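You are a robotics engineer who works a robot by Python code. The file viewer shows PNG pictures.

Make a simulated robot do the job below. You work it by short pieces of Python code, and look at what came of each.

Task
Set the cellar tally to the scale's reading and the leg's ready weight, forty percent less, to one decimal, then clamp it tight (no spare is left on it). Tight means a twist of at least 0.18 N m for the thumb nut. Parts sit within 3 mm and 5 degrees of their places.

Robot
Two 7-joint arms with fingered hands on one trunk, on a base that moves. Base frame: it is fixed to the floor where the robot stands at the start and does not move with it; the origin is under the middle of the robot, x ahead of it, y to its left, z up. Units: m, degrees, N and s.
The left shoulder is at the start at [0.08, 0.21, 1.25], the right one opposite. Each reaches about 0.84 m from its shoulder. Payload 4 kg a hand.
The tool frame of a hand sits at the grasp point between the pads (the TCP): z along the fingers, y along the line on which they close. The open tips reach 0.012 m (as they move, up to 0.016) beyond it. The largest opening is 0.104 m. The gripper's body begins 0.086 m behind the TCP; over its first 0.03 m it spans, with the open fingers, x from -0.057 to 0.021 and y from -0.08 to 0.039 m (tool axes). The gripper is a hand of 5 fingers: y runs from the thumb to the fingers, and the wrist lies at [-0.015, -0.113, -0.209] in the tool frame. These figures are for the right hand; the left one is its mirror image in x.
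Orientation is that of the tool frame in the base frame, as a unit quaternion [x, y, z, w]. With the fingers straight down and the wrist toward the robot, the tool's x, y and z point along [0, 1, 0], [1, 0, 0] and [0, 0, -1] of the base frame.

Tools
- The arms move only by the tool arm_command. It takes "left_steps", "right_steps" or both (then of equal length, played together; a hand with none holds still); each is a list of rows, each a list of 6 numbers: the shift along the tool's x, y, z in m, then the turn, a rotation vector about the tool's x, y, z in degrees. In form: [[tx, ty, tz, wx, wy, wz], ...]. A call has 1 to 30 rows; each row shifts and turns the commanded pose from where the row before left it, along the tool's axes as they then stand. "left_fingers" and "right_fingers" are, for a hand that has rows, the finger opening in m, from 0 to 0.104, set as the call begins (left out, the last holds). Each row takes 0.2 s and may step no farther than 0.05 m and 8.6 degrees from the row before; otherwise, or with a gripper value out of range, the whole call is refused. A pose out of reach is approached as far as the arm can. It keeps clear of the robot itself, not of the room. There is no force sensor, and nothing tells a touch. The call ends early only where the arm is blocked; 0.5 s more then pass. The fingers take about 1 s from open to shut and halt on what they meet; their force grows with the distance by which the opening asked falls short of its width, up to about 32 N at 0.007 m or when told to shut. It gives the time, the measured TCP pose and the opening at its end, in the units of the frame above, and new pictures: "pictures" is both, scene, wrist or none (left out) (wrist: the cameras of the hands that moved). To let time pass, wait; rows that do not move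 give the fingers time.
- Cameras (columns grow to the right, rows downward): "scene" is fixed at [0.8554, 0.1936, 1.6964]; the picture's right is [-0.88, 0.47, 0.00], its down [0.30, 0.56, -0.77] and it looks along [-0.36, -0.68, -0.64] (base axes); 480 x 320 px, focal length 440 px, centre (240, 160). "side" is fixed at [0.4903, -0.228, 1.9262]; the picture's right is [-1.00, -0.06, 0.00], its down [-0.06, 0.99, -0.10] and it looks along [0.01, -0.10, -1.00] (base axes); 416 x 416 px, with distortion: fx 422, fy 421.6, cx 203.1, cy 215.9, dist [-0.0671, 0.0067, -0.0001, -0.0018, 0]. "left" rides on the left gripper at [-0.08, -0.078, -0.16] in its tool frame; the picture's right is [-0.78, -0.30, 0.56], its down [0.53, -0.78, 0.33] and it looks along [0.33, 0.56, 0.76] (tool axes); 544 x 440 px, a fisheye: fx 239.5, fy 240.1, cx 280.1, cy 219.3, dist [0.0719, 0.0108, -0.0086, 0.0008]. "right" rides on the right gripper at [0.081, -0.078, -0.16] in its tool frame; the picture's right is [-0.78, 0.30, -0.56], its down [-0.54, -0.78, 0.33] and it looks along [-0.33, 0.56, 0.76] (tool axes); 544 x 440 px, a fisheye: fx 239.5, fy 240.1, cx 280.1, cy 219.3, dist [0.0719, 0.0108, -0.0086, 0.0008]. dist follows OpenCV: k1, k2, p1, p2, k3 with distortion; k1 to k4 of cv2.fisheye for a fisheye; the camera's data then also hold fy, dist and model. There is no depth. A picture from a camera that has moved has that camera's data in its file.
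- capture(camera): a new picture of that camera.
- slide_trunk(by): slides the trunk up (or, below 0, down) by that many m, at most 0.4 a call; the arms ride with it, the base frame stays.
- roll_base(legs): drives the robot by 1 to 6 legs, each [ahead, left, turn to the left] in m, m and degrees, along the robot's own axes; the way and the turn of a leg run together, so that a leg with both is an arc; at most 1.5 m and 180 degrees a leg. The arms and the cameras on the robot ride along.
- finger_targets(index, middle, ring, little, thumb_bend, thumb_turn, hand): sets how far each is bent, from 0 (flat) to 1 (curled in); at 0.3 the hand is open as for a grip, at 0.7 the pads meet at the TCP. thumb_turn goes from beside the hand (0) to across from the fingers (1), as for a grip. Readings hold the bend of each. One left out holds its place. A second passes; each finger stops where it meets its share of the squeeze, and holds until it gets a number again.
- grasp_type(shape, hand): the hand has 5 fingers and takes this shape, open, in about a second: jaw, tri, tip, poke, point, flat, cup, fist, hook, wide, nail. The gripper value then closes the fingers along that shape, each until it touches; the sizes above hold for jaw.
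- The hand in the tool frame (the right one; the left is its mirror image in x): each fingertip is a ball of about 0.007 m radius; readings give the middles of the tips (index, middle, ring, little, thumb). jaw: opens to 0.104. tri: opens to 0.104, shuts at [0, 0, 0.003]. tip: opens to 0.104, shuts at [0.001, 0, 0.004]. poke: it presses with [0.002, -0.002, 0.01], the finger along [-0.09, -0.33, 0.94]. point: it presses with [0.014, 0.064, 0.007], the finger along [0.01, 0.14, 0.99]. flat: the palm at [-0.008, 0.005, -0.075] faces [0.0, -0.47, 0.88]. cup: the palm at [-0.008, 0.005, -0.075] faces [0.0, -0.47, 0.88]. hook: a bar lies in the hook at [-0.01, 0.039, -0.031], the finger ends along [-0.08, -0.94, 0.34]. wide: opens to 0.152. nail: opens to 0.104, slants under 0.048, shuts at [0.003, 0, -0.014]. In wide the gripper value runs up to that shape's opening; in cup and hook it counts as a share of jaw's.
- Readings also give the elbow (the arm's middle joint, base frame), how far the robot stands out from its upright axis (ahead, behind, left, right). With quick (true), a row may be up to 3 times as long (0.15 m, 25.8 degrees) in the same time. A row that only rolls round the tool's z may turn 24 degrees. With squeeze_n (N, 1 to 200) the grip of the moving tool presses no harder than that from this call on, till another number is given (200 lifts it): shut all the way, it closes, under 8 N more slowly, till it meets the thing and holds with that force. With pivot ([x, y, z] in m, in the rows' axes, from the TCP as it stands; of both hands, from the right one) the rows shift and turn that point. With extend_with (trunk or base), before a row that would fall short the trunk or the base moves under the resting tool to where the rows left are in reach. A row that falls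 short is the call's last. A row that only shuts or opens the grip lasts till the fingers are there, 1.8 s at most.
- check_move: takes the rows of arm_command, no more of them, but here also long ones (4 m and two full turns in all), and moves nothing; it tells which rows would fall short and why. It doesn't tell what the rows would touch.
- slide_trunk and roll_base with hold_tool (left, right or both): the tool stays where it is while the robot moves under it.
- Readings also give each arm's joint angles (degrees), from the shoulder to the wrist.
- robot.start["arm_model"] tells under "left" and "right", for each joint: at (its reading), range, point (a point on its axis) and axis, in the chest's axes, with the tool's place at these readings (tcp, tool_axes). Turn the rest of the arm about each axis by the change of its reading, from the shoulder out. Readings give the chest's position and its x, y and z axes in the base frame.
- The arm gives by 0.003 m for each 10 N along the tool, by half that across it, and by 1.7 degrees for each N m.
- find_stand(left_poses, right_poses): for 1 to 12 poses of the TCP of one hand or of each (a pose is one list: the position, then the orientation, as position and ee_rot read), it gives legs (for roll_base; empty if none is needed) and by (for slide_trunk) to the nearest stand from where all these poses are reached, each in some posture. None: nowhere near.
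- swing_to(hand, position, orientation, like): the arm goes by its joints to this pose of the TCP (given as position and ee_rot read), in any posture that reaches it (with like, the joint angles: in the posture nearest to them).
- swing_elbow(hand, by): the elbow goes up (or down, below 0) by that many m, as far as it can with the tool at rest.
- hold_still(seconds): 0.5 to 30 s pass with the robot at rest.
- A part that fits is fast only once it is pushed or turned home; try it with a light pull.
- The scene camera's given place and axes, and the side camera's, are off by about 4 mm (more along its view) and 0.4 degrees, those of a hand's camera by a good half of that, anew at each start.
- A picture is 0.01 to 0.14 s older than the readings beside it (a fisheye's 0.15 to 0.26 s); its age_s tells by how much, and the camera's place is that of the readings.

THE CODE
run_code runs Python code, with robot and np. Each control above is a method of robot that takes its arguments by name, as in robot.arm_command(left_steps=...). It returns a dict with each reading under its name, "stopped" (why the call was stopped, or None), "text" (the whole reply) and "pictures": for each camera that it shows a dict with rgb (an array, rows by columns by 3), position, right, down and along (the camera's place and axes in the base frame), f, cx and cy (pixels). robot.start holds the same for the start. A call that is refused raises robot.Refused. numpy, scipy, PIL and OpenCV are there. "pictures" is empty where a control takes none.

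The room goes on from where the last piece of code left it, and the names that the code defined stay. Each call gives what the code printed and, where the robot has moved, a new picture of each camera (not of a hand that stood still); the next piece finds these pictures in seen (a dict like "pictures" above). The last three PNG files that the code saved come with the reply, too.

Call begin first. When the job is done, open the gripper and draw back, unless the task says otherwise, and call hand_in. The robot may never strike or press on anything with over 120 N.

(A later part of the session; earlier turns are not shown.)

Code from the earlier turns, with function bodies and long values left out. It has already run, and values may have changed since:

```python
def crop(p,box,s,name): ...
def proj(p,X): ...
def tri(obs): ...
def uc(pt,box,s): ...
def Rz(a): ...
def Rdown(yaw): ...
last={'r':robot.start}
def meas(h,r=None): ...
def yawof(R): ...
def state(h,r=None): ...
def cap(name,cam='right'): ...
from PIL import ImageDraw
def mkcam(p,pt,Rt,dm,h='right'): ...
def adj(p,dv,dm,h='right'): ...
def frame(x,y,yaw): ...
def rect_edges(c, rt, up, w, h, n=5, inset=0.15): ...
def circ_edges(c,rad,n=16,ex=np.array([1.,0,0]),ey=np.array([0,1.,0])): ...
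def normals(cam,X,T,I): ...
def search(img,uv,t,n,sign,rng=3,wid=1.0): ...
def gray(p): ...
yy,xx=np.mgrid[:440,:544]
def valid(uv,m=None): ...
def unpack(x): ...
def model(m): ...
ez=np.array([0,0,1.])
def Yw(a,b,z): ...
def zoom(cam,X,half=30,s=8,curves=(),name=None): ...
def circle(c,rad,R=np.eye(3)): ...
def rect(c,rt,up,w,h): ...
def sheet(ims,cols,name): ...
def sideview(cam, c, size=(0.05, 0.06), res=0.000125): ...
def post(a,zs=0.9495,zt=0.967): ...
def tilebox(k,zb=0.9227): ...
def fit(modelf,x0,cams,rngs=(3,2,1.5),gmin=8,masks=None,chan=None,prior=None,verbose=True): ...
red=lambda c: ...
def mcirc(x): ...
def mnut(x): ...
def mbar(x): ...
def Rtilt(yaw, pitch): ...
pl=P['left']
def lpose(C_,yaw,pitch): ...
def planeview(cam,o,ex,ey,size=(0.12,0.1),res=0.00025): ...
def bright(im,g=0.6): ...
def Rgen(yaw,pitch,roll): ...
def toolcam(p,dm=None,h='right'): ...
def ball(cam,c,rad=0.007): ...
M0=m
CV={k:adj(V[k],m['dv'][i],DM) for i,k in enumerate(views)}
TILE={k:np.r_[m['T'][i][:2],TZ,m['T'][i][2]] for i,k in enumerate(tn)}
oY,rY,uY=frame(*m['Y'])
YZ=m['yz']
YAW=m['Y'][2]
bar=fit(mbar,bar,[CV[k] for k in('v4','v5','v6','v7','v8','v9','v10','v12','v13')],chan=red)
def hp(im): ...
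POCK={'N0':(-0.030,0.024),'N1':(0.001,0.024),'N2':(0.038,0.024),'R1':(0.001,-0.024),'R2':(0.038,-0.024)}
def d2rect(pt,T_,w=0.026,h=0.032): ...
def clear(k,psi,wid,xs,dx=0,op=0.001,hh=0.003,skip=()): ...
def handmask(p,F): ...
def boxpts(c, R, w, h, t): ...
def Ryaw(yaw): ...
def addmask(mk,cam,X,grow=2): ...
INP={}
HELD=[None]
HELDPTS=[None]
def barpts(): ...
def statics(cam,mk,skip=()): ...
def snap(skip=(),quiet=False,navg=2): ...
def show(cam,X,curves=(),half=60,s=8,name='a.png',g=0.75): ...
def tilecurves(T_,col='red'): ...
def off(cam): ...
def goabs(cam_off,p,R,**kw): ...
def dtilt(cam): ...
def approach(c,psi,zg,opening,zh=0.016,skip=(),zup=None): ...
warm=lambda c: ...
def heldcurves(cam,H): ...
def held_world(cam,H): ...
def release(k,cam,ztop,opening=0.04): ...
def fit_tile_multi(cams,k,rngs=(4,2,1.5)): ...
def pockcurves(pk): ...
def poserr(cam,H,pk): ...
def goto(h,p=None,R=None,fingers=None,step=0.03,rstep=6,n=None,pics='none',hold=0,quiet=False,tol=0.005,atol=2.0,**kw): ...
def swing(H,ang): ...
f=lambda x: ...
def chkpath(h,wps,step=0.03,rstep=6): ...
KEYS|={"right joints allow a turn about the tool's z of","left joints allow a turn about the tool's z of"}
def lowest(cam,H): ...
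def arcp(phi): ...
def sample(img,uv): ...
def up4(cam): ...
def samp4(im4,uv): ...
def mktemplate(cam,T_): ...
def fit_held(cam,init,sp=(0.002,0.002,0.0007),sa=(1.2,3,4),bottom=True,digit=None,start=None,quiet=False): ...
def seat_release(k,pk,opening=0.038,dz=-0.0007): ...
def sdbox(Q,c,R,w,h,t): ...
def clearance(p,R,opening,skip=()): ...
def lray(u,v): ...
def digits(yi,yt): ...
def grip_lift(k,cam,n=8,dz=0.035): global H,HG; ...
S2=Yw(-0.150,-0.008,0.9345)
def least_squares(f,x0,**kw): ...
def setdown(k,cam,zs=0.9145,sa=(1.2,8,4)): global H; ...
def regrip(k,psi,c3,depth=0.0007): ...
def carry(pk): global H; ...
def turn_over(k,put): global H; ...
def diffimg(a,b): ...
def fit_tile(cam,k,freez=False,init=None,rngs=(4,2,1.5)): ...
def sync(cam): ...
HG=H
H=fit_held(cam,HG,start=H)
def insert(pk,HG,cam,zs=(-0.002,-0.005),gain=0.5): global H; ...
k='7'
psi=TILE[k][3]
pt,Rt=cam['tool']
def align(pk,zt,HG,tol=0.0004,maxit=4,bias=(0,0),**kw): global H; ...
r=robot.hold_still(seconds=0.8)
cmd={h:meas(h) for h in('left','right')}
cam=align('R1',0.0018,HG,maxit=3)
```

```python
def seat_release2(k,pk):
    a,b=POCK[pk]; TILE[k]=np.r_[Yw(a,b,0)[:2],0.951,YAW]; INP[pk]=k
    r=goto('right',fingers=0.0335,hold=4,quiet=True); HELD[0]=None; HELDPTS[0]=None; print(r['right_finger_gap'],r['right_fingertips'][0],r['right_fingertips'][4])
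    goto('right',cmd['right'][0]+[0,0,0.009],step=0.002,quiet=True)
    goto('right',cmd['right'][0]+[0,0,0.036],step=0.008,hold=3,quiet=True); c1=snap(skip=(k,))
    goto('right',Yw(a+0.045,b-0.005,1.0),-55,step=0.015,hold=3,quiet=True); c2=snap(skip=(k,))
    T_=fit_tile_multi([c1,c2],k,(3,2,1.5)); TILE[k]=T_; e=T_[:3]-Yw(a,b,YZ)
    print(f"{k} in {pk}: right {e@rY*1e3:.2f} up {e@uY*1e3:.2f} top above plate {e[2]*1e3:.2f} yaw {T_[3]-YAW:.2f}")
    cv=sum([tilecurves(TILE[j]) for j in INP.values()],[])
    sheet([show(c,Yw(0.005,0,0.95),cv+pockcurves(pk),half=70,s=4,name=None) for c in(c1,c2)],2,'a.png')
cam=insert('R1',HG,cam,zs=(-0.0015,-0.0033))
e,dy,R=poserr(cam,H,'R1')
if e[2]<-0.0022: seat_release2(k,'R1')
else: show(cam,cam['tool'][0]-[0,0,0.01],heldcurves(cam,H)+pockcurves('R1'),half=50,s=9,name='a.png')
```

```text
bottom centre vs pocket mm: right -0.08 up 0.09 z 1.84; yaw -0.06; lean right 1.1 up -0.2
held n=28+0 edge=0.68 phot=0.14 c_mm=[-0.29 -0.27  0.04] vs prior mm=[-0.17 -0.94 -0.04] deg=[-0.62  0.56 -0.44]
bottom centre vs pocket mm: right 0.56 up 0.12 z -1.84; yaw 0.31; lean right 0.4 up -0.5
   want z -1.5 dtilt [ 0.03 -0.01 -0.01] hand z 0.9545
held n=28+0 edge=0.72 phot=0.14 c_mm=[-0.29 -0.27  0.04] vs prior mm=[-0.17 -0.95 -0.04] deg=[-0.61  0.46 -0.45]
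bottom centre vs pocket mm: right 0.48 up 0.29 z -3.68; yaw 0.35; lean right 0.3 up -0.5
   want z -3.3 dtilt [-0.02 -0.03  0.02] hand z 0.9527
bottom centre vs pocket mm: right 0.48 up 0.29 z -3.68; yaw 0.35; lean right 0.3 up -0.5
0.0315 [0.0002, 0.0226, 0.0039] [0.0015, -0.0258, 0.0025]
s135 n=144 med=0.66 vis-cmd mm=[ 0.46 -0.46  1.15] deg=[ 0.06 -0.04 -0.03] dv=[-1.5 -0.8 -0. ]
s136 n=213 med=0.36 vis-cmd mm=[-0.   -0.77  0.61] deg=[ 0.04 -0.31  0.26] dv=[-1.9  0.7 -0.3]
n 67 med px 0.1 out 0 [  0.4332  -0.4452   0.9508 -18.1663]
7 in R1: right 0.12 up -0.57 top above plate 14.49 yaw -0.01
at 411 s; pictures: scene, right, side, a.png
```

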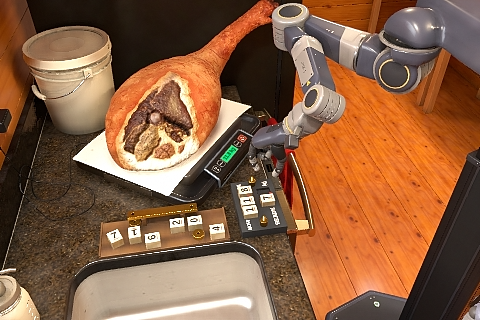

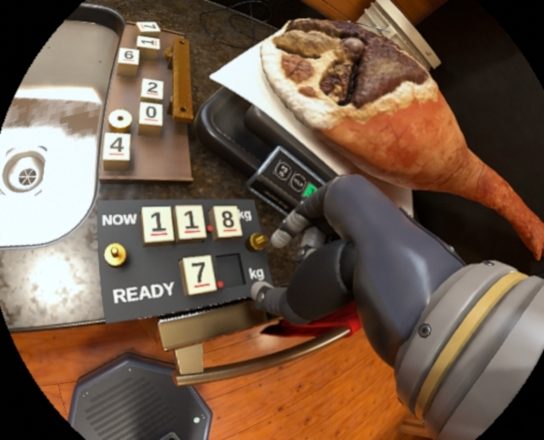

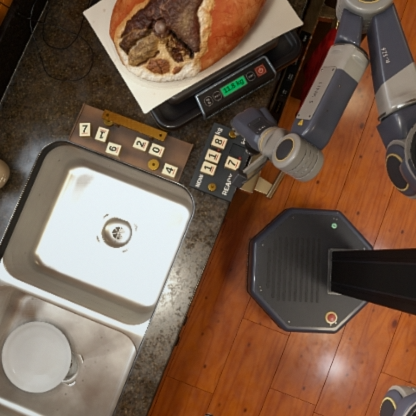

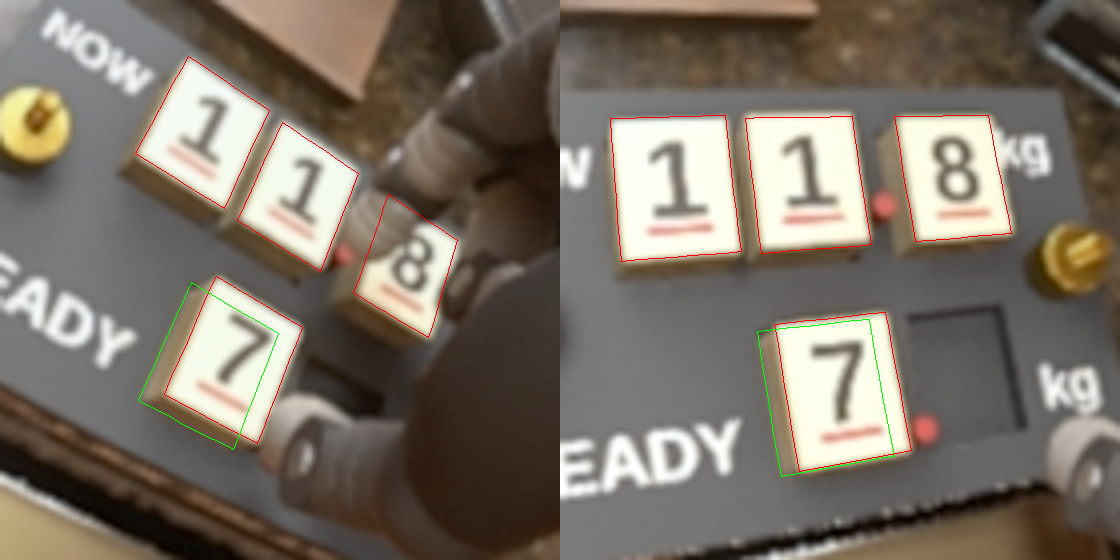

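```python
k='1a'; TILE[k][3]=76.3; psi=TILE[k][3]-90; R=Rdown(psi)
for dx in(0,-0.003,-0.005,-0.007): print(dx,clearance(np.r_[TILE[k][:2],0.9422]+R[:,0]*dx-R[:,1]*0.0005,R,0.029,(k,)))
print(chkpath('right',[([0.58,-0.47,1.02],-30),([*TILE[k][:2],1.0],psi),(TILE[k][:3],psi)],0.04,8))
```

```text
0 [('index', [('7f', -2.3), ('n2', 24.8)]), ('thumb', [('6', 5.0), ('n2', 22.7)])]
-0.003 [('index', [('7f', -1.5), ('n2', 22.3)]), ('thumb', [('6', 8.0), ('n2', 20.1)])]
-0.005 [('index', [('7f', -1.0), ('n2', 20.7)]), ('thumb', [('6', 10.0), ('n2', 18.4)])]
-0.007 [('index', [('7f', -0.4), ('n2', 19.1)]), ('thumb', [('6', 12.0), ('n2', 16.7)])]
every row is in reach
at 411 s; pictures: scene, side
```

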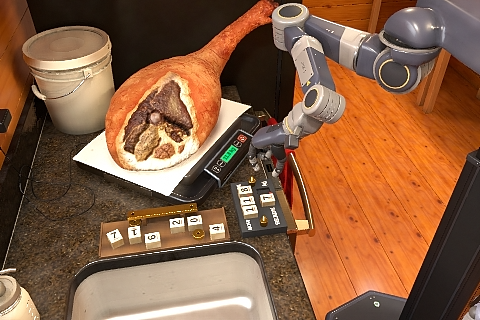

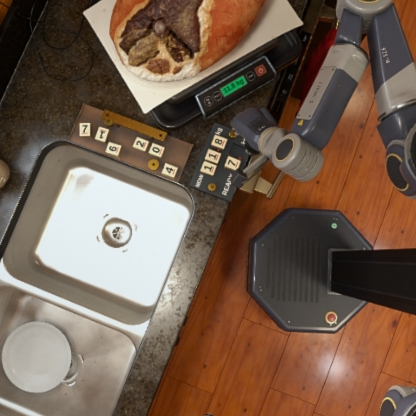

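```python
cc=np.r_[TILE[k][:2],0]-R[:,0]*0.003
r=goto('right',[0.58,-0.47,1.02],-30,step=0.025,fingers=0.036,quiet=True)
r=goto('right',[*cc[:2],1.0],psi,fingers=0.030,step=0.025,hold=2)
r=goto('right',[*cc[:2],0.962],psi,step=0.01,hold=3)
cam=snap(); O=off(cam); t0=dtilt(cam)
r=goabs(O,cc+ez*0.951-R[:,1]*0.001,psi,step=0.003,quiet=True)
r=goabs(O,cc+ez*0.9465-R[:,1]*0.0015,psi,step=0.002,quiet=True)
r=goabs(O,cc+ez*0.9455-R[:,1]*0.0045,psi,step=0.001,quiet=True)
r=goabs(O,cc+ez*0.9420-R[:,1]*0.0035,psi,step=0.0015,hold=3,quiet=True)
cam=snap((k,)); print(np.round((cam['tool'][0]-cc)@R*1e3,2),np.round(dtilt(cam)-t0,2),r['right_fingertips'][0],r['right_fingertips'][4])
T_=fit_tile(cam,k,init=TILE[k]-np.r_[R[:2,1]*0.002,0,0],rngs=(3,2,1.5)); print(T_-TILE[k]); TILE[k]=T_
pt,Rt=cam['tool']; print('tile in tool mm',np.round(Rt.T@(TILE[k][:3]-pt)*1e3,2),TILE[k][3]-90-yawof(Rt))
show(cam,TILE[k][:3],sum([tilecurves(TILE[j]) for j in('1a','7f','6')],[]),name='a.png')
```

```text
right t=414.8 p=[ 0.7472 -0.5043  0.9976] yaw=-13.6 tilt=0.3 gap=0.0296 err_mm=[-0.4 -0.1 -2.4] err_deg=[-0.23  0.11  0.05] q=[38.4, 86.0, -93.5, 56.0, 65.9, -54.4, 39.7] stop=None
right t=416.2 p=[ 0.7481 -0.5035  0.9611] yaw=-13.6 tilt=0.3 gap=0.0296 err_mm=[ 0.5  0.7 -0.9] err_deg=[-0.23  0.11  0.05] q=[37.5, 81.9, -94.5, 53.8, 62.7, -51.0, 40.3] stop=None
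s137 n=81 med=0.33 vis-cmd mm=[ 0.98  0.3  -1.08] deg=[-0.22  0.13  0.2 ] dv=[-0.6  0.6 -1.6]
s138 n=60 med=0.34 vis-cmd mm=[ 0.33  0.46 -0.34] deg=[-0.11  0.16  0.04] dv=[-0.3  0.9 -1.1]
[   0.     -4.17 -942.74] [ 0.12  0.03 -0.16] [-0.0002, 0.0227, 0.0036] [-0.0002, -0.0239, 0.0037]
n 35 med px 0.098 out 0 [ 0.745  -0.5001  0.9423 75.4175]
[-0.0034  0.0011 -0.     -0.8825]
tile in tool mm [3.3  0.64 0.47] -0.7203521033469915
at 421 s; pictures: scene, right, side, a.png
```

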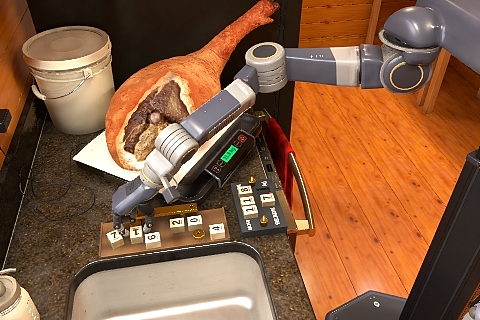

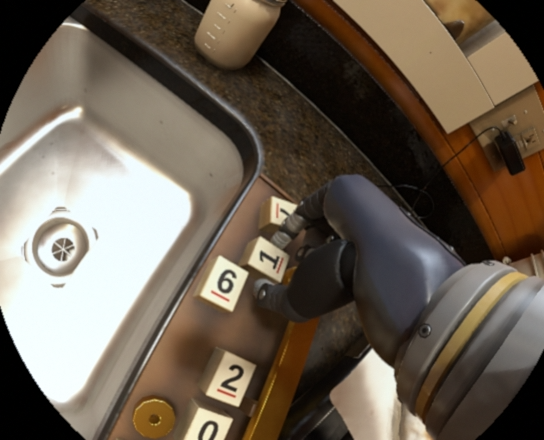

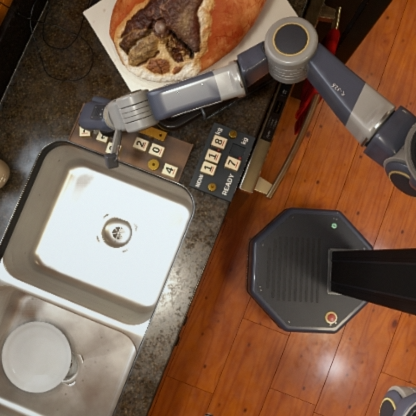

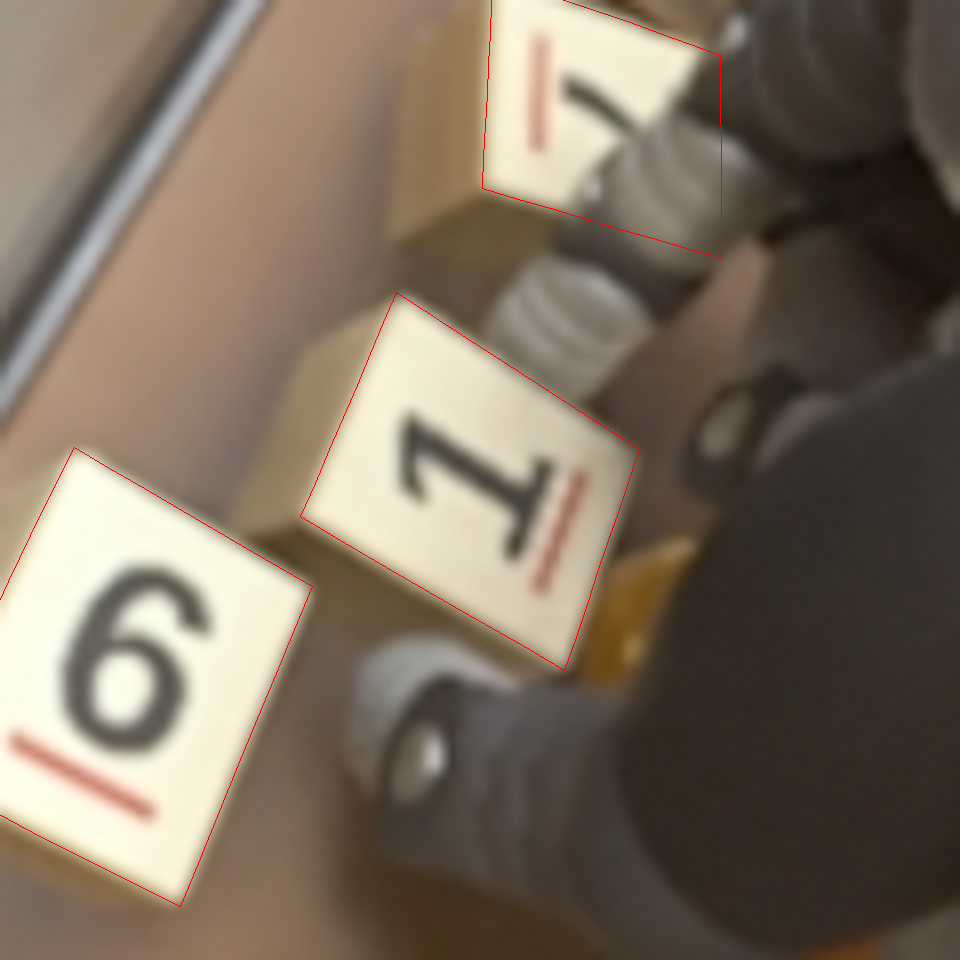

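```python
r=goto('right',cmd['right'][0]-ez*0.001,hold=3,quiet=True); cam=snap((k,))
cam=grip_lift(k,cam,dz=0.065)
assert np.linalg.norm(H[0])<0.006
print(chkpath('right',[([0.60,-0.41,1.007],-30),([*S2[:2],0.995],-68),([*S2[:2],0.935],-68)],0.03,6))
psi,c3=turn_over(k,-68)
```

```text
s139 n=61 med=0.35 vis-cmd mm=[ 0.09  0.07 -0.55] deg=[0.02 0.1  0.05] dv=[-0.1  1.1 -1.1]
gap 0.0225 [0.0001, 0.0176, 0.0026] [-0.0001, -0.0177, 0.0035]
right t=426.6 p=[ 0.7443 -0.5046  1.0064] yaw=-14.0 tilt=0.1 gap=0.0225 err_mm=[ 1.1 -1.  -0.7] err_deg=[-0.13  0.2  -0.06] q=[39.3, 88.0, -93.5, 57.8, 67.2, -55.7, 40.4] stop=None
s140 n=82 med=0.33 vis-cmd mm=[ 0.12 -0.72 -0.58] deg=[-0.01  0.18 -0.02] dv=[ 0.2 -0.9  1.3]
held n=30+0 edge=0.94 phot=0.22 c_mm=[ 3.44  0.63 -1.12] vs prior mm=[-0.3  -0.13 -0.39] deg=[ 0.25 -0.43  0.44]
every row is in reach
right t=430.7 p=[ 0.4966 -0.3064  0.9937] yaw=-68.0 tilt=0.3 gap=0.0224 err_mm=[ 0.6  0.3 -1.3] err_deg=[-0.16  0.2   0.01] q=[14.8, 94.3, -104.2, 97.1, 73.9, -107.7, 148.8] stop=None
right t=432.7 p=[ 0.4959 -0.3057  0.9463] yaw=-67.9 tilt=0.3 gap=0.0225 err_mm=[-0.1  1.   1.3] err_deg=[-0.16  0.2   0.15] q=[12.9, 91.6, -112.0, 95.1, 71.9, -100.7, 151.7] stop=None
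s141 n=89 med=0.49 vis-cmd mm=[ 0.   -0.39  0.58] deg=[-0.12  0.02  0.19] dv=[-0.8  0.4 -0. ]
held n=31+14 edge=1.09 phot=0.23 c_mm=[ 3.9   0.37 -1.76] vs prior mm=[ 0.16 -0.4  -1.03] deg=[ 1.2  -0.36  0.21]
(array([[ 0.519 , -0.312 ,  0.9269],
       [ 0.4892, -0.3236,  0.9273]]), np.float64(1.2608973383736624))
s142 n=90 med=0.64 vis-cmd mm=[ 0.55 -0.43  2.15] deg=[-0.15 -0.    0.15] dv=[ 0.8  1.2 -0.8]
held n=32+0 edge=1.14 phot=0.24 c_mm=[ 3.23  1.09 -1.05] vs prior mm=[-0.51  0.32 -0.32] deg=[ 0.51 -0.44  0.29]
(array([[ 0.5193, -0.3133,  0.9143],
       [ 0.5099, -0.289 ,  0.9144]]), np.float64(0.8140580890372626))
s143 n=87 med=0.35 vis-cmd mm=[ 0.26 -0.56 -1.73] deg=[-0.16 -0.03  0.25] dv=[-0.1  0.4  0.5]
n 40 med px 0.088 out 1 [ 0.4999 -0.3064  0.9345 21.7207]
moved [-0.04  0.51 -0.    0.59]
psi 21.720682543271835
right t=443.1 p=[ 0.4995 -0.3071  0.9747] yaw=21.6 tilt=0.2 gap=0.0399 err_mm=[-0.4 -0.7 -0.3] err_deg=[ 0.03 -0.16 -0.12] q=[45.9, 101.0, -113.5, 117.4, 49.7, -44.6, 71.7] stop=None
s144 n=100 med=0.68 vis-cmd mm=[-0.44 -1.4   1.76] deg=[ 0.37 -0.13 -0.  ] dv=[ 0.1  0.4 -0.3]
n 28 med px 0.099 out 0 [ 0.5003 -0.3067  0.9345 21.9656]
at 443 s; pictures: scene, right, side, b.png
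```

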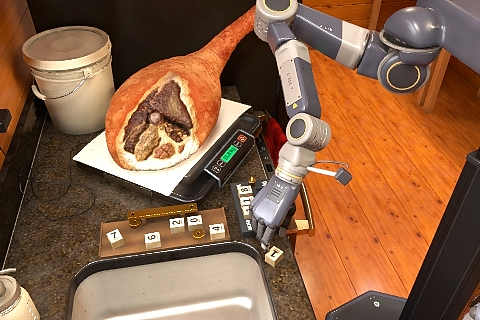

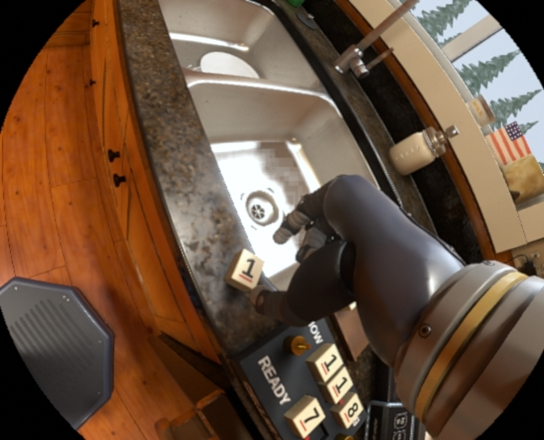

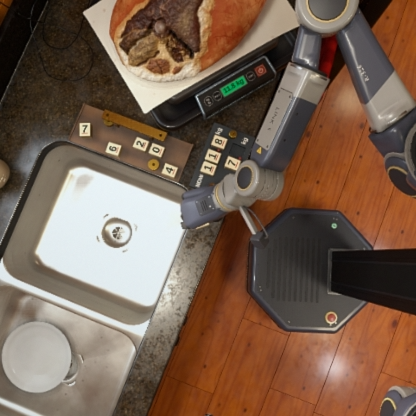

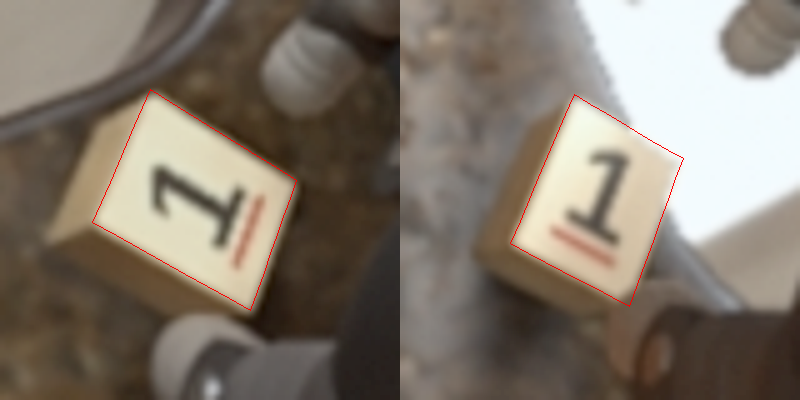

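```python
cam=regrip(k,TILE[k][3],c3,depth=0.0002)
assert np.linalg.norm(H[0])<0.004
print(chkpath('right',[(cmd['right'][0],YAW),(Yw(*POCK['R2'],0.998),YAW),(Yw(*POCK['R2'],0.95),YAW)],0.02,6))
cam=carry('R2')
cam=align('R2',0.018,HG,maxit=1)
cam=align('R2',0.0018,HG,maxit=3,bottom=False)
show(cam,cam['tool'][0]-[0,0,0.01],heldcurves(cam,H)+pockcurves('R2'),half=60,s=8,name='a.png')
```

```text
n 28 med px 0.1 out 0 [ 0.5003 -0.3067  0.9345 22.0432]
s145 n=90 med=0.68 vis-cmd mm=[-1.56 -0.99  1.12] deg=[ 0.37 -0.01  0.17] dv=[ 0.6  0.  -0.1]
s146 n=80 med=0.66 vis-cmd mm=[-0.48 -0.37  1.75] deg=[ 0.31  0.15 -0.07] dv=[ 0.6 -0.3  0.6]
s147 n=79 med=0.71 vis-cmd mm=[-1.14 -0.7   1.73] deg=[ 0.3   0.22 -0.12] dv=[-1.1 -0.2  0.5]
tool [ 0.5007 -0.3064  0.9349] want [ 0.5003 -0.3067  0.9343] tilt change [-0.07  0.24 -0.28] gap 0.0399
n 22 med px 0.093 out 0 [ 0.5007 -0.3064  0.9345 21.5926]
tile in tool mm [ 0.03 -0.01  0.41]
gap 0.028 [-0.0006, 0.0201, 0.0034] [-0.0004, -0.0215, 0.0036]
right t=452.8 p=[ 0.5016 -0.3064  0.9959] yaw=21.6 tilt=0.7 gap=0.0282 err_mm=[-0.3 -0.7  0.7] err_deg=[-0.26  0.28 -0.2 ] q=[48.6, 96.2, -104.8, 117.5, 55.2, -52.4, 62.3] stop=None
s148 n=105 med=0.64 vis-cmd mm=[-0.9  -1.31  0.26] deg=[ 0.05  0.27 -0.1 ] dv=[-0.8 -0.6 -0.1]
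held n=9+0 edge=1.67 phot=0.25 c_mm=[-0.5  -0.57 -0.33] vs prior mm=[-0.53 -0.56 -0.74] deg=[-0.45 -0.75  0.57]
every row is in reach
right t=458.1 p=[ 0.4221 -0.4813  0.9981] yaw=-18.0 tilt=0.1 gap=0.0264 err_mm=[-0.2 -0.9  0.1] err_deg=[0.09 0.07 0.17] q=[82.5, 98.1, -109.6, 134.5, 42.4, -62.5, 86.4] stop=None
right t=459.2 p=[ 0.4225 -0.4824  0.9769] yaw=-18.1 tilt=0.2 gap=0.0271 err_mm=[ 0.2 -2.  -1.1] err_deg=[0.03 0.16 0.01] q=[82.2, 95.4, -112.4, 133.9, 38.4, -62.8, 87.2] stop=None
s149 n=173 med=0.63 vis-cmd mm=[-0.48 -0.78 -0.01] deg=[0.13 0.03 0.17] dv=[-0.9  0.2  0.9]
held n=24+12 edge=1.27 phot=0.21 c_mm=[ 0.13 -0.08 -0.23] vs prior mm=[ 0.1  -0.07 -0.64] deg=[-0.4   1.48 -0.03]
bottom centre vs pocket mm: right 0.21 up -0.09 z 21.89; yaw 0.11; lean right 1.6 up -0.6
held n=24+12 edge=1.10 phot=0.20 c_mm=[ 0.18 -0.14 -0.39] vs prior mm=[ 0.16 -0.13 -0.8 ] deg=[-0.55  2.9  -0.21]
bottom centre vs pocket mm: right -0.32 up -0.02 z 21.94; yaw 0.29; lean right 3.0 up -0.7
held n=26+12 edge=0.89 phot=0.21 c_mm=[ 0.47 -0.19 -0.35] vs prior mm=[ 0.45 -0.18 -0.76] deg=[-0.36  3.17  0.82]
bottom centre vs pocket mm: right -0.45 up 0.22 z 18.81; yaw -0.75; lean right 3.3 up -0.5
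held n=26+0 edge=1.27 phot=0.21 c_mm=[0.17 0.13 0.31] vs prior mm=[ 0.14  0.13 -0.1 ] deg=[-0.51  0.66  0.96]
bottom centre vs pocket mm: right 0.73 up 0.58 z 18.16; yaw -0.88; lean right 0.8 up -0.7
held n=27+0 edge=1.29 phot=0.20 c_mm=[-0.64  0.24  0.23] vs prior mm=[-0.67  0.25 -0.18] deg=[-0.21  0.53 -1.88]
bottom centre vs pocket mm: right 0.71 up 1.11 z 2.36; yaw 1.92; lean right 0.8 up -0.3
held n=26+0 edge=1.27 phot=0.21 c_mm=[-0.1   0.04  0.13] vs prior mm=[-0.12  0.05 -0.28] deg=[-0.5   0.8  -0.23]
bottom centre vs pocket mm: right -0.01 up -0.59 z 2.23; yaw -0.57; lean right 0.9 up -0.6
held n=26+0 edge=1.28 phot=0.21 c_mm=[-0.   -0.05 -0.07] vs prior mm=[-0.03 -0.04 -0.49] deg=[-0.48  0.81 -0.23]
bottom centre vs pocket mm: right -0.41 up -0.75 z 2.15; yaw -0.55; lean right 0.9 up -0.5
at 464 s; pictures: scene, right, side, a.png
```

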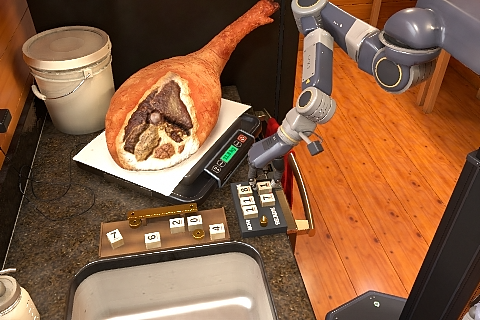

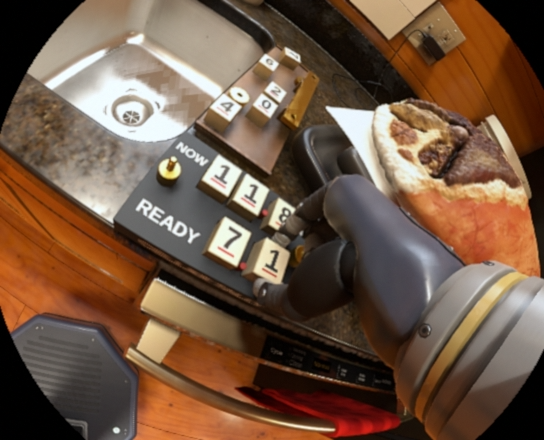

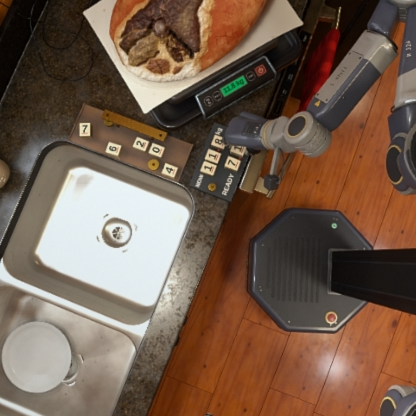

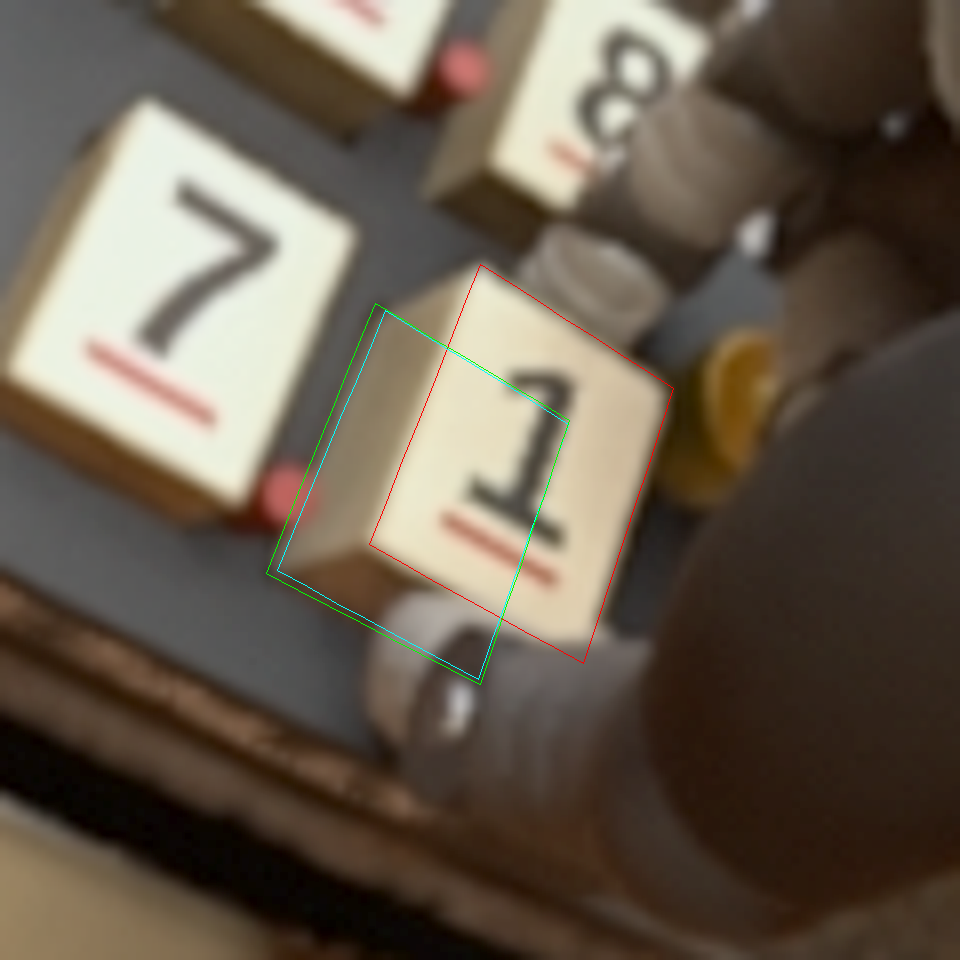

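```python
goto('right',cmd['right'][0]+rY*0.0006+uY*0.0008,Rz(0.3)@cmd['right'][1],hold=3,quiet=True)
cam=snap(quiet=True); H=fit_held(cam,HG,start=H,bottom=False)
cam=insert('R2',HG,cam,zs=(-0.0015,-0.0033),gain=0.2)
e,dy,R=poserr(cam,H,'R2')
if e[2]<-0.0022: seat_release2(k,'R2')
else: show(cam,cam['tool'][0]-[0,0,0.01],heldcurves(cam,H)+pockcurves('R2'),half=50,s=9,name='a.png')
```

```text
held n=26+0 edge=1.27 phot=0.21 c_mm=[-0.03 -0.02  0.01] vs prior mm=[-0.06 -0.01 -0.41] deg=[-0.58  0.83 -0.24]
bottom centre vs pocket mm: right 0.72 up 0.65 z 2.09; yaw -0.05; lean right 0.9 up -0.6
held n=26+0 edge=1.13 phot=0.20 c_mm=[-0.02 -0.02 -0.02] vs prior mm=[-0.04 -0.01 -0.44] deg=[-0.65  0.98 -0.41]
bottom centre vs pocket mm: right -0.82 up 0.11 z -2.01; yaw 0.11; lean right 1.0 up -0.7
   want z -1.5 dtilt [-0.01  0.02 -0.01] hand z 0.9543
held n=26+0 edge=1.26 phot=0.20 c_mm=[ 0.13 -0.16 -0.34] vs prior mm=[ 0.1  -0.15 -0.75] deg=[-0.7   1.03 -0.37]
bottom centre vs pocket mm: right -0.80 up -0.19 z -2.86; yaw 0.08; lean right 1.2 up -0.7
   want z -3.3 dtilt [0.07 0.02 0.  ] hand z 0.9531
bottom centre vs pocket mm: right -0.80 up -0.19 z -2.86; yaw 0.08; lean right 1.2 up -0.7
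0.0337 [0.0011, 0.0241, 0.004] [0.0006, -0.0247, 0.003]
s159 n=166 med=0.65 vis-cmd mm=[-0.23 -0.8   1.01] deg=[ 0.35  0.12 -0.06] dv=[-0.8  0.4 -0.6]
s160 n=201 med=0.65 vis-cmd mm=[ 0.06 -0.78  1.61] deg=[ 0.36 -0.24 -0.03] dv=[-0.2  0.1 -0.5]
n 67 med px 0.094 out 0 [  0.4217  -0.4801   0.9502 -17.751 ]
1a in R2: right -0.06 up -0.63 top above plate 13.88 yaw 0.40
at 475 s; pictures: scene, right, side, a.png
```

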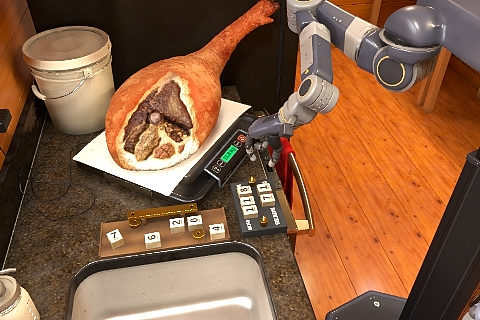

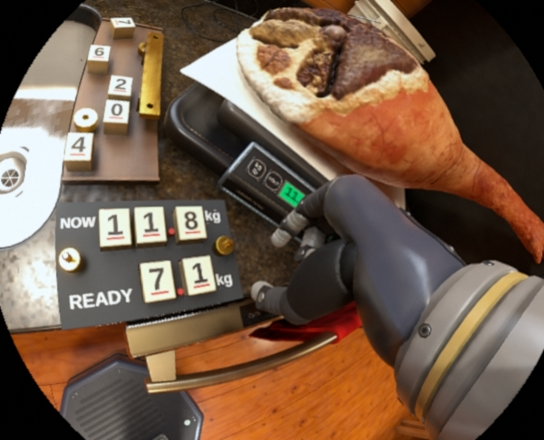

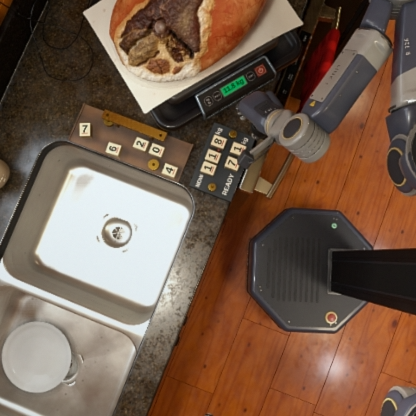

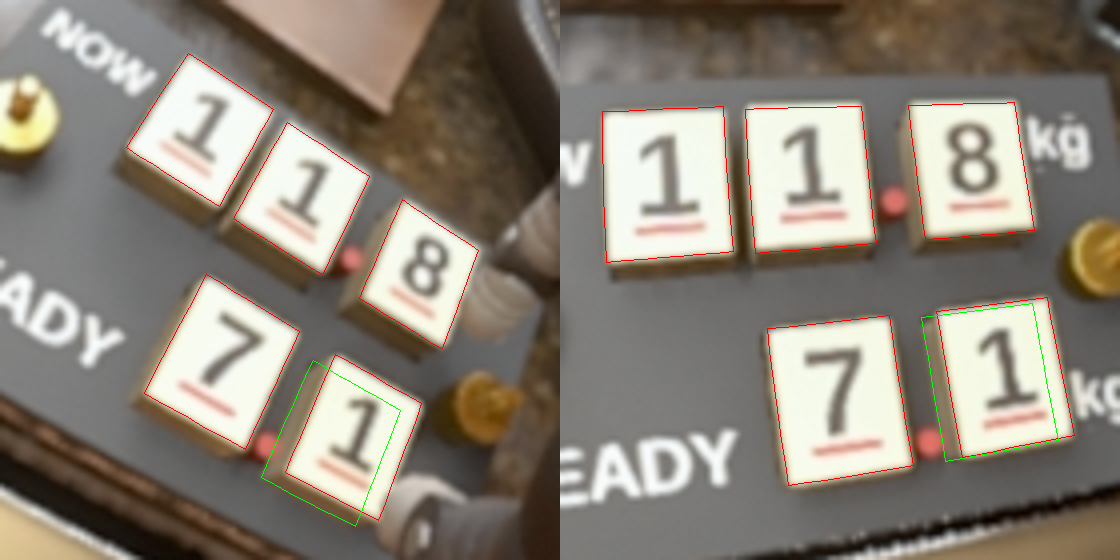

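```python
ob,rb,ub=frame(bar[0],bar[1],bar[3])
pb=ob+ub*0.009+ez*0.9533; psb=bar[3]-90
print(chkpath('right',[([0.56,-0.47,1.02],-70),(pb+ez*0.06,psb),(pb,psb)],0.03,6))
Xp,e=tri([(CV['v4'],uc((433,143),(60,60),3)),(CV['v3'],uc((720,257),(60,60),3)),(CV['v8'],uc((560,925),(60,60),3)),(CV['v9'],uc((693,893),(60,60),3))]); print('paper corner',(Xp-ob)@ub,(Xp-ob)@rb,Xp[2],e)
for C_,yaw,pitch in[([0.33,-0.26,1.01],-35,55),([0.33,-0.26,1.01],-40,50),([0.34,-0.25,1.02],-40,45)]:
    p,R=lpose(C_,yaw,pitch); c=mkcam(pl,p,R,np.zeros(6),'left'); print(p,p+R@[0.015,-0.113,-0.209],np.round(proj(c,[Yw(-0.068,0,0.96),Yw(0.068,0,0.96)]).ravel()),chkpath('left',[(p+[0,0.1,0.05],R),(p,R)],0.04,7))
```

```text
every row is in reach
paper corner -0.015325351245561268 0.03199211371248961 0.9655648446406739 [array([-0.2, -0.3]), array([0. , 0.3]), array([0.4, 0.2]), array([-0.3,  0.2])]
[ 0.52   -0.2953  0.9834] [ 0.3352 -0.1476  1.0107] [405. 216. 502. 136.] every row is in reach
[ 0.5139 -0.3098  0.9681] [ 0.3452 -0.1487  1.0159] [376. 208. 468. 130.] every row is in reach
[ 0.5206 -0.297   0.9632] [ 0.3558 -0.1391  1.0311] [385. 191. 471. 114.] every row is in reach
at 475 s; pictures: scene, side
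```

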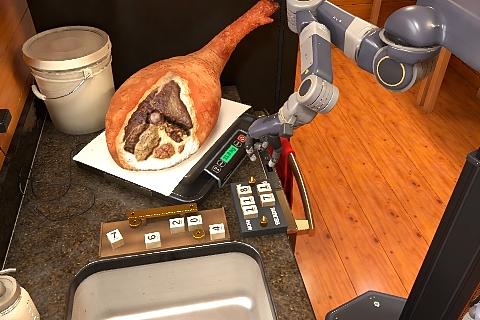

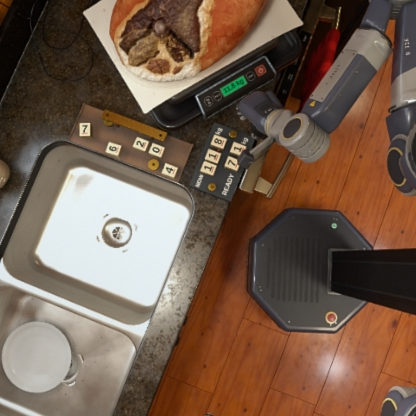

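```python
r=goto('right',[0.56,-0.47,1.03],-70,step=0.025,quiet=True)
r=goto('right',pb+ez*0.06,psb,step=0.025,hold=1); print(r['right_elbow'])
r=robot.grasp_type(shape='tri',hand='right'); last['r']=r
r=goto('right',fingers=0.028,hold=5,quiet=True)
pO,RO=lpose([0.33,-0.25,1.02],-33,56); print(pO)
r=goto('left',pO+[0,0.12,0.06],RO,step=0.03,quiet=True); print(r['left_elbow'])
r=goto('left',pO,RO,step=0.02,hold=3); print(r['left_elbow'])
cl=cap('l2','left'); crop(cl,(300,60,544,300),4,'a.png')
```

```text
right t=478.9 p=[ 0.6814 -0.5274  1.0141] yaw=-108.2 tilt=0.3 gap=0.0332 err_mm=[ 1.5 -0.1  0.8] err_deg=[-0.19  0.26  0.01] q=[15.9, 89.9, -99.2, 29.2, 65.7, -104.5, 118.2] stop=None
[0.4123, -0.502, 1.2505]
[ 0.5214 -0.2788  0.9964]
[0.0976, 0.1396, 0.9805]
left t=487.9 p=[ 0.5214 -0.2805  0.997 ] yaw=-33.3 tilt=55.8 gap=0.0096 err_mm=[-0.  -1.7  0.6] err_deg=[ 0.08  0.2  -0.3 ] q=[106.0, 4.2, -146.4, 103.0, -47.7, -10.0, 49.2] stop=None
[0.1109, 0.0537, 0.9522]
at 488 s; pictures: scene, right, left, side, a.png
```

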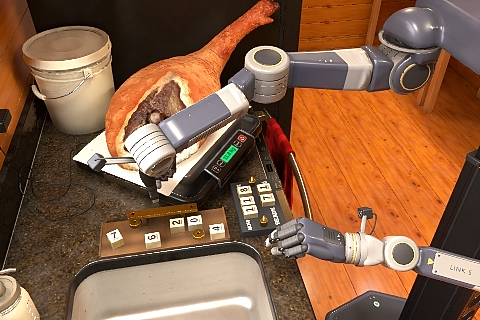

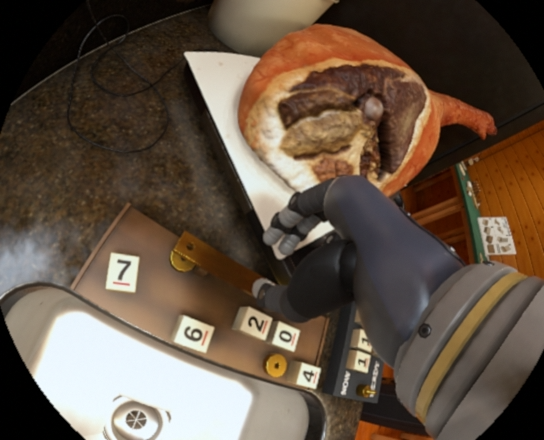

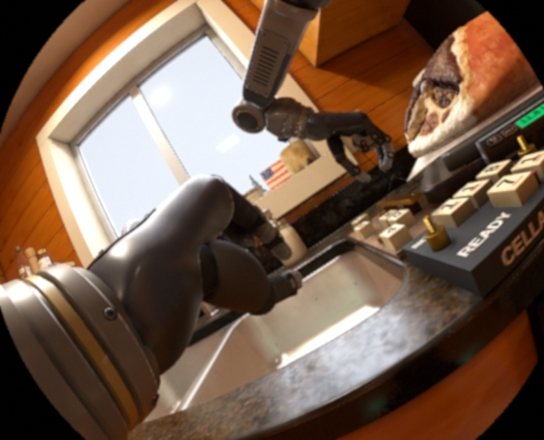

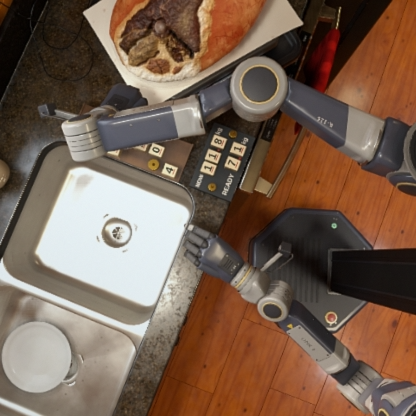

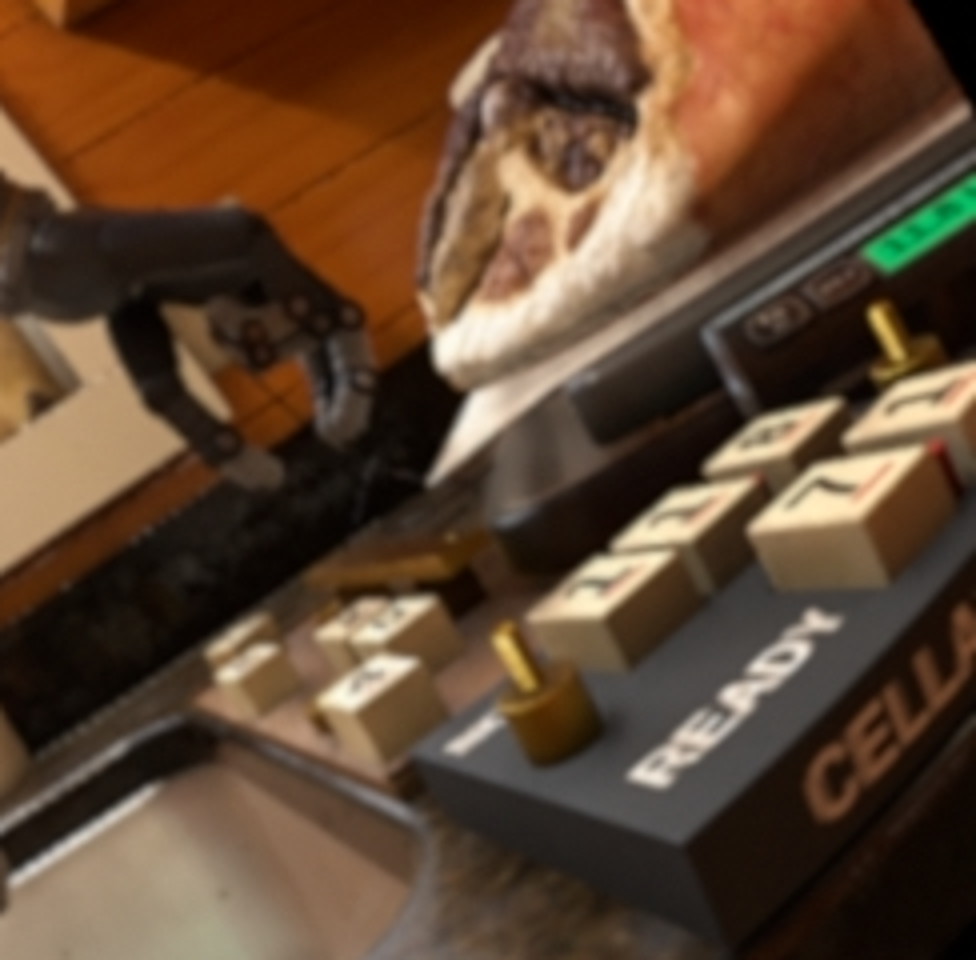

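```python
pO,RO=lpose([0.33,-0.25,1.02],-39,55)
r=goto('left',pO,RO,step=0.02,hold=4)
def capavg(h,n=3):
    ps=[robot.capture(camera=h)['pictures'][h] for _ in range(n)]; p=dict(ps[-1]); p['rgb']=np.round(np.mean([q['rgb'] for q in ps],0)).astype(np.uint8); return p
lm=np.zeros((440,544),np.uint8); lm[np.hypot(xx-280,yy-219)>283]=1; lm[:,:310]=1; lm[:,-4:]=1
def lstat():
    E=[];sg=[]
    for j in INP.values():
        T_=TILE[j]; o,rt,up=frame(T_[0],T_[1],T_[3]); e=rect_edges(o+ez*0.951,rt,up,M0['tw'],M0['th'],7); E+=e; sg+=[1]*len(e)
    for s in np.linspace(-0.075,0.075,20): E.append((Yw(s,-M0['yh']/2,YZ),rY,uY)); sg.append(1)
    for s in np.linspace(-0.048,0.048,14): E.append((Yw(-M0['yw']/2,s,YZ),uY,rY)); sg.append(1)
    return E,sg
def lreg(p,dv0=np.zeros(6),rngs=(4,2.5,1.5),extra=None):
    E,sg=lstat(); X,T,I=[np.array([e[i] for e in E]) for i in range(3)]; dv=np.array(dv0,float); g0=gray(p)
    for rng in rngs:
        cam=adj(p,dv,np.zeros(6),'left'); uv,t,n=normals(cam,X,T,I); q,g=search(g0,uv,t,n,np.array(sg),rng); ok=valid(uv,lm)&(g>5)
        f=lambda d:np.r_[((proj(adj(p,d,np.zeros(6),'left'),X[ok])-q[ok])*n[ok]).sum(1)/0.3,d/np.array([0.002]*3+[np.radians(0.25)]*3)]
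        s=least_squares(f,dv,loss='cauchy',x_scale=[1e-3]*3+[2e-3]*3); dv=s.x
    print('left n',ok.sum(),'med',round(np.median(np.abs(s.fun)),2),np.round(dv[:3]*1e3,1),np.round(np.degrees(dv[3:]),2))
    return adj(p,dv,np.zeros(6),'left')
LC=lreg(capavg('left'))
def studcurves(zt=0.966,rs=0.0025): return sum([[(circle(Yw(a,0,0.951),0.009),'red'),(circle(Yw(a,0,zt),rs),'lime'),(circle(Yw(a,0,YZ),0.009),'cyan')] for a in(-0.068,0.068)],[])
show(LC,Yw(-0.01,0,0.95),sum([tilecurves(np.r_[TILE[j][:2],0.951,TILE[j][3]]) for j in INP.values()],[])+studcurves()+[(rect(Yw(0,0,YZ),rY,uY,M0['yw'],M0['yh']),'yellow')],half=85,s=6,name='a.png')
def gridded(im,c,size,res,step=0.005):
    d=ImageDraw.Draw(im); W,Hh=im.size
    for z in np.arange(np.ceil((c[2]-size[1]/2)/step)*step,c[2]+size[1]/2,step):
        v=Hh/2-(z-c[2])/res; d.line([(0,v),(25,v)],fill='cyan'); d.line([(W-25,v),(W,v)],fill='cyan'); d.text((27,v-5),f'{z*1e3:.0f}',fill='cyan')
    d.line([(W/2,0),(W/2,15)],fill='cyan'); d.line([(W/2,Hh-15),(W/2,Hh)],fill='cyan'); return im
def lside(cam,a,zc=0.96,size=(0.05,0.05),res=0.0001): return gridded(bright(sideview(cam,Yw(a,0,zc),size,res),0.7),Yw(a,0,zc),size,res)
sheet([lside(LC,-0.068),lside(LC,0.068)],2,'b.png')
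```

```text
left t=489.4 p=[ 0.5188 -0.3009  0.9933] yaw=-39.1 tilt=55.2 gap=0.0096 err_mm=[ 1.8 -2.5 -0.1] err_deg=[-0.11 -0.13 -0.07] q=[70.4, 4.6, -110.8, 101.2, -11.9, -7.5, 15.9] stop=None
left n 170 med 1.06 [ 3.  -0.9 -1.2] [ 0.24  0.61 -0.16]
at 489 s; pictures: scene, left, side, a.png, b.png
```

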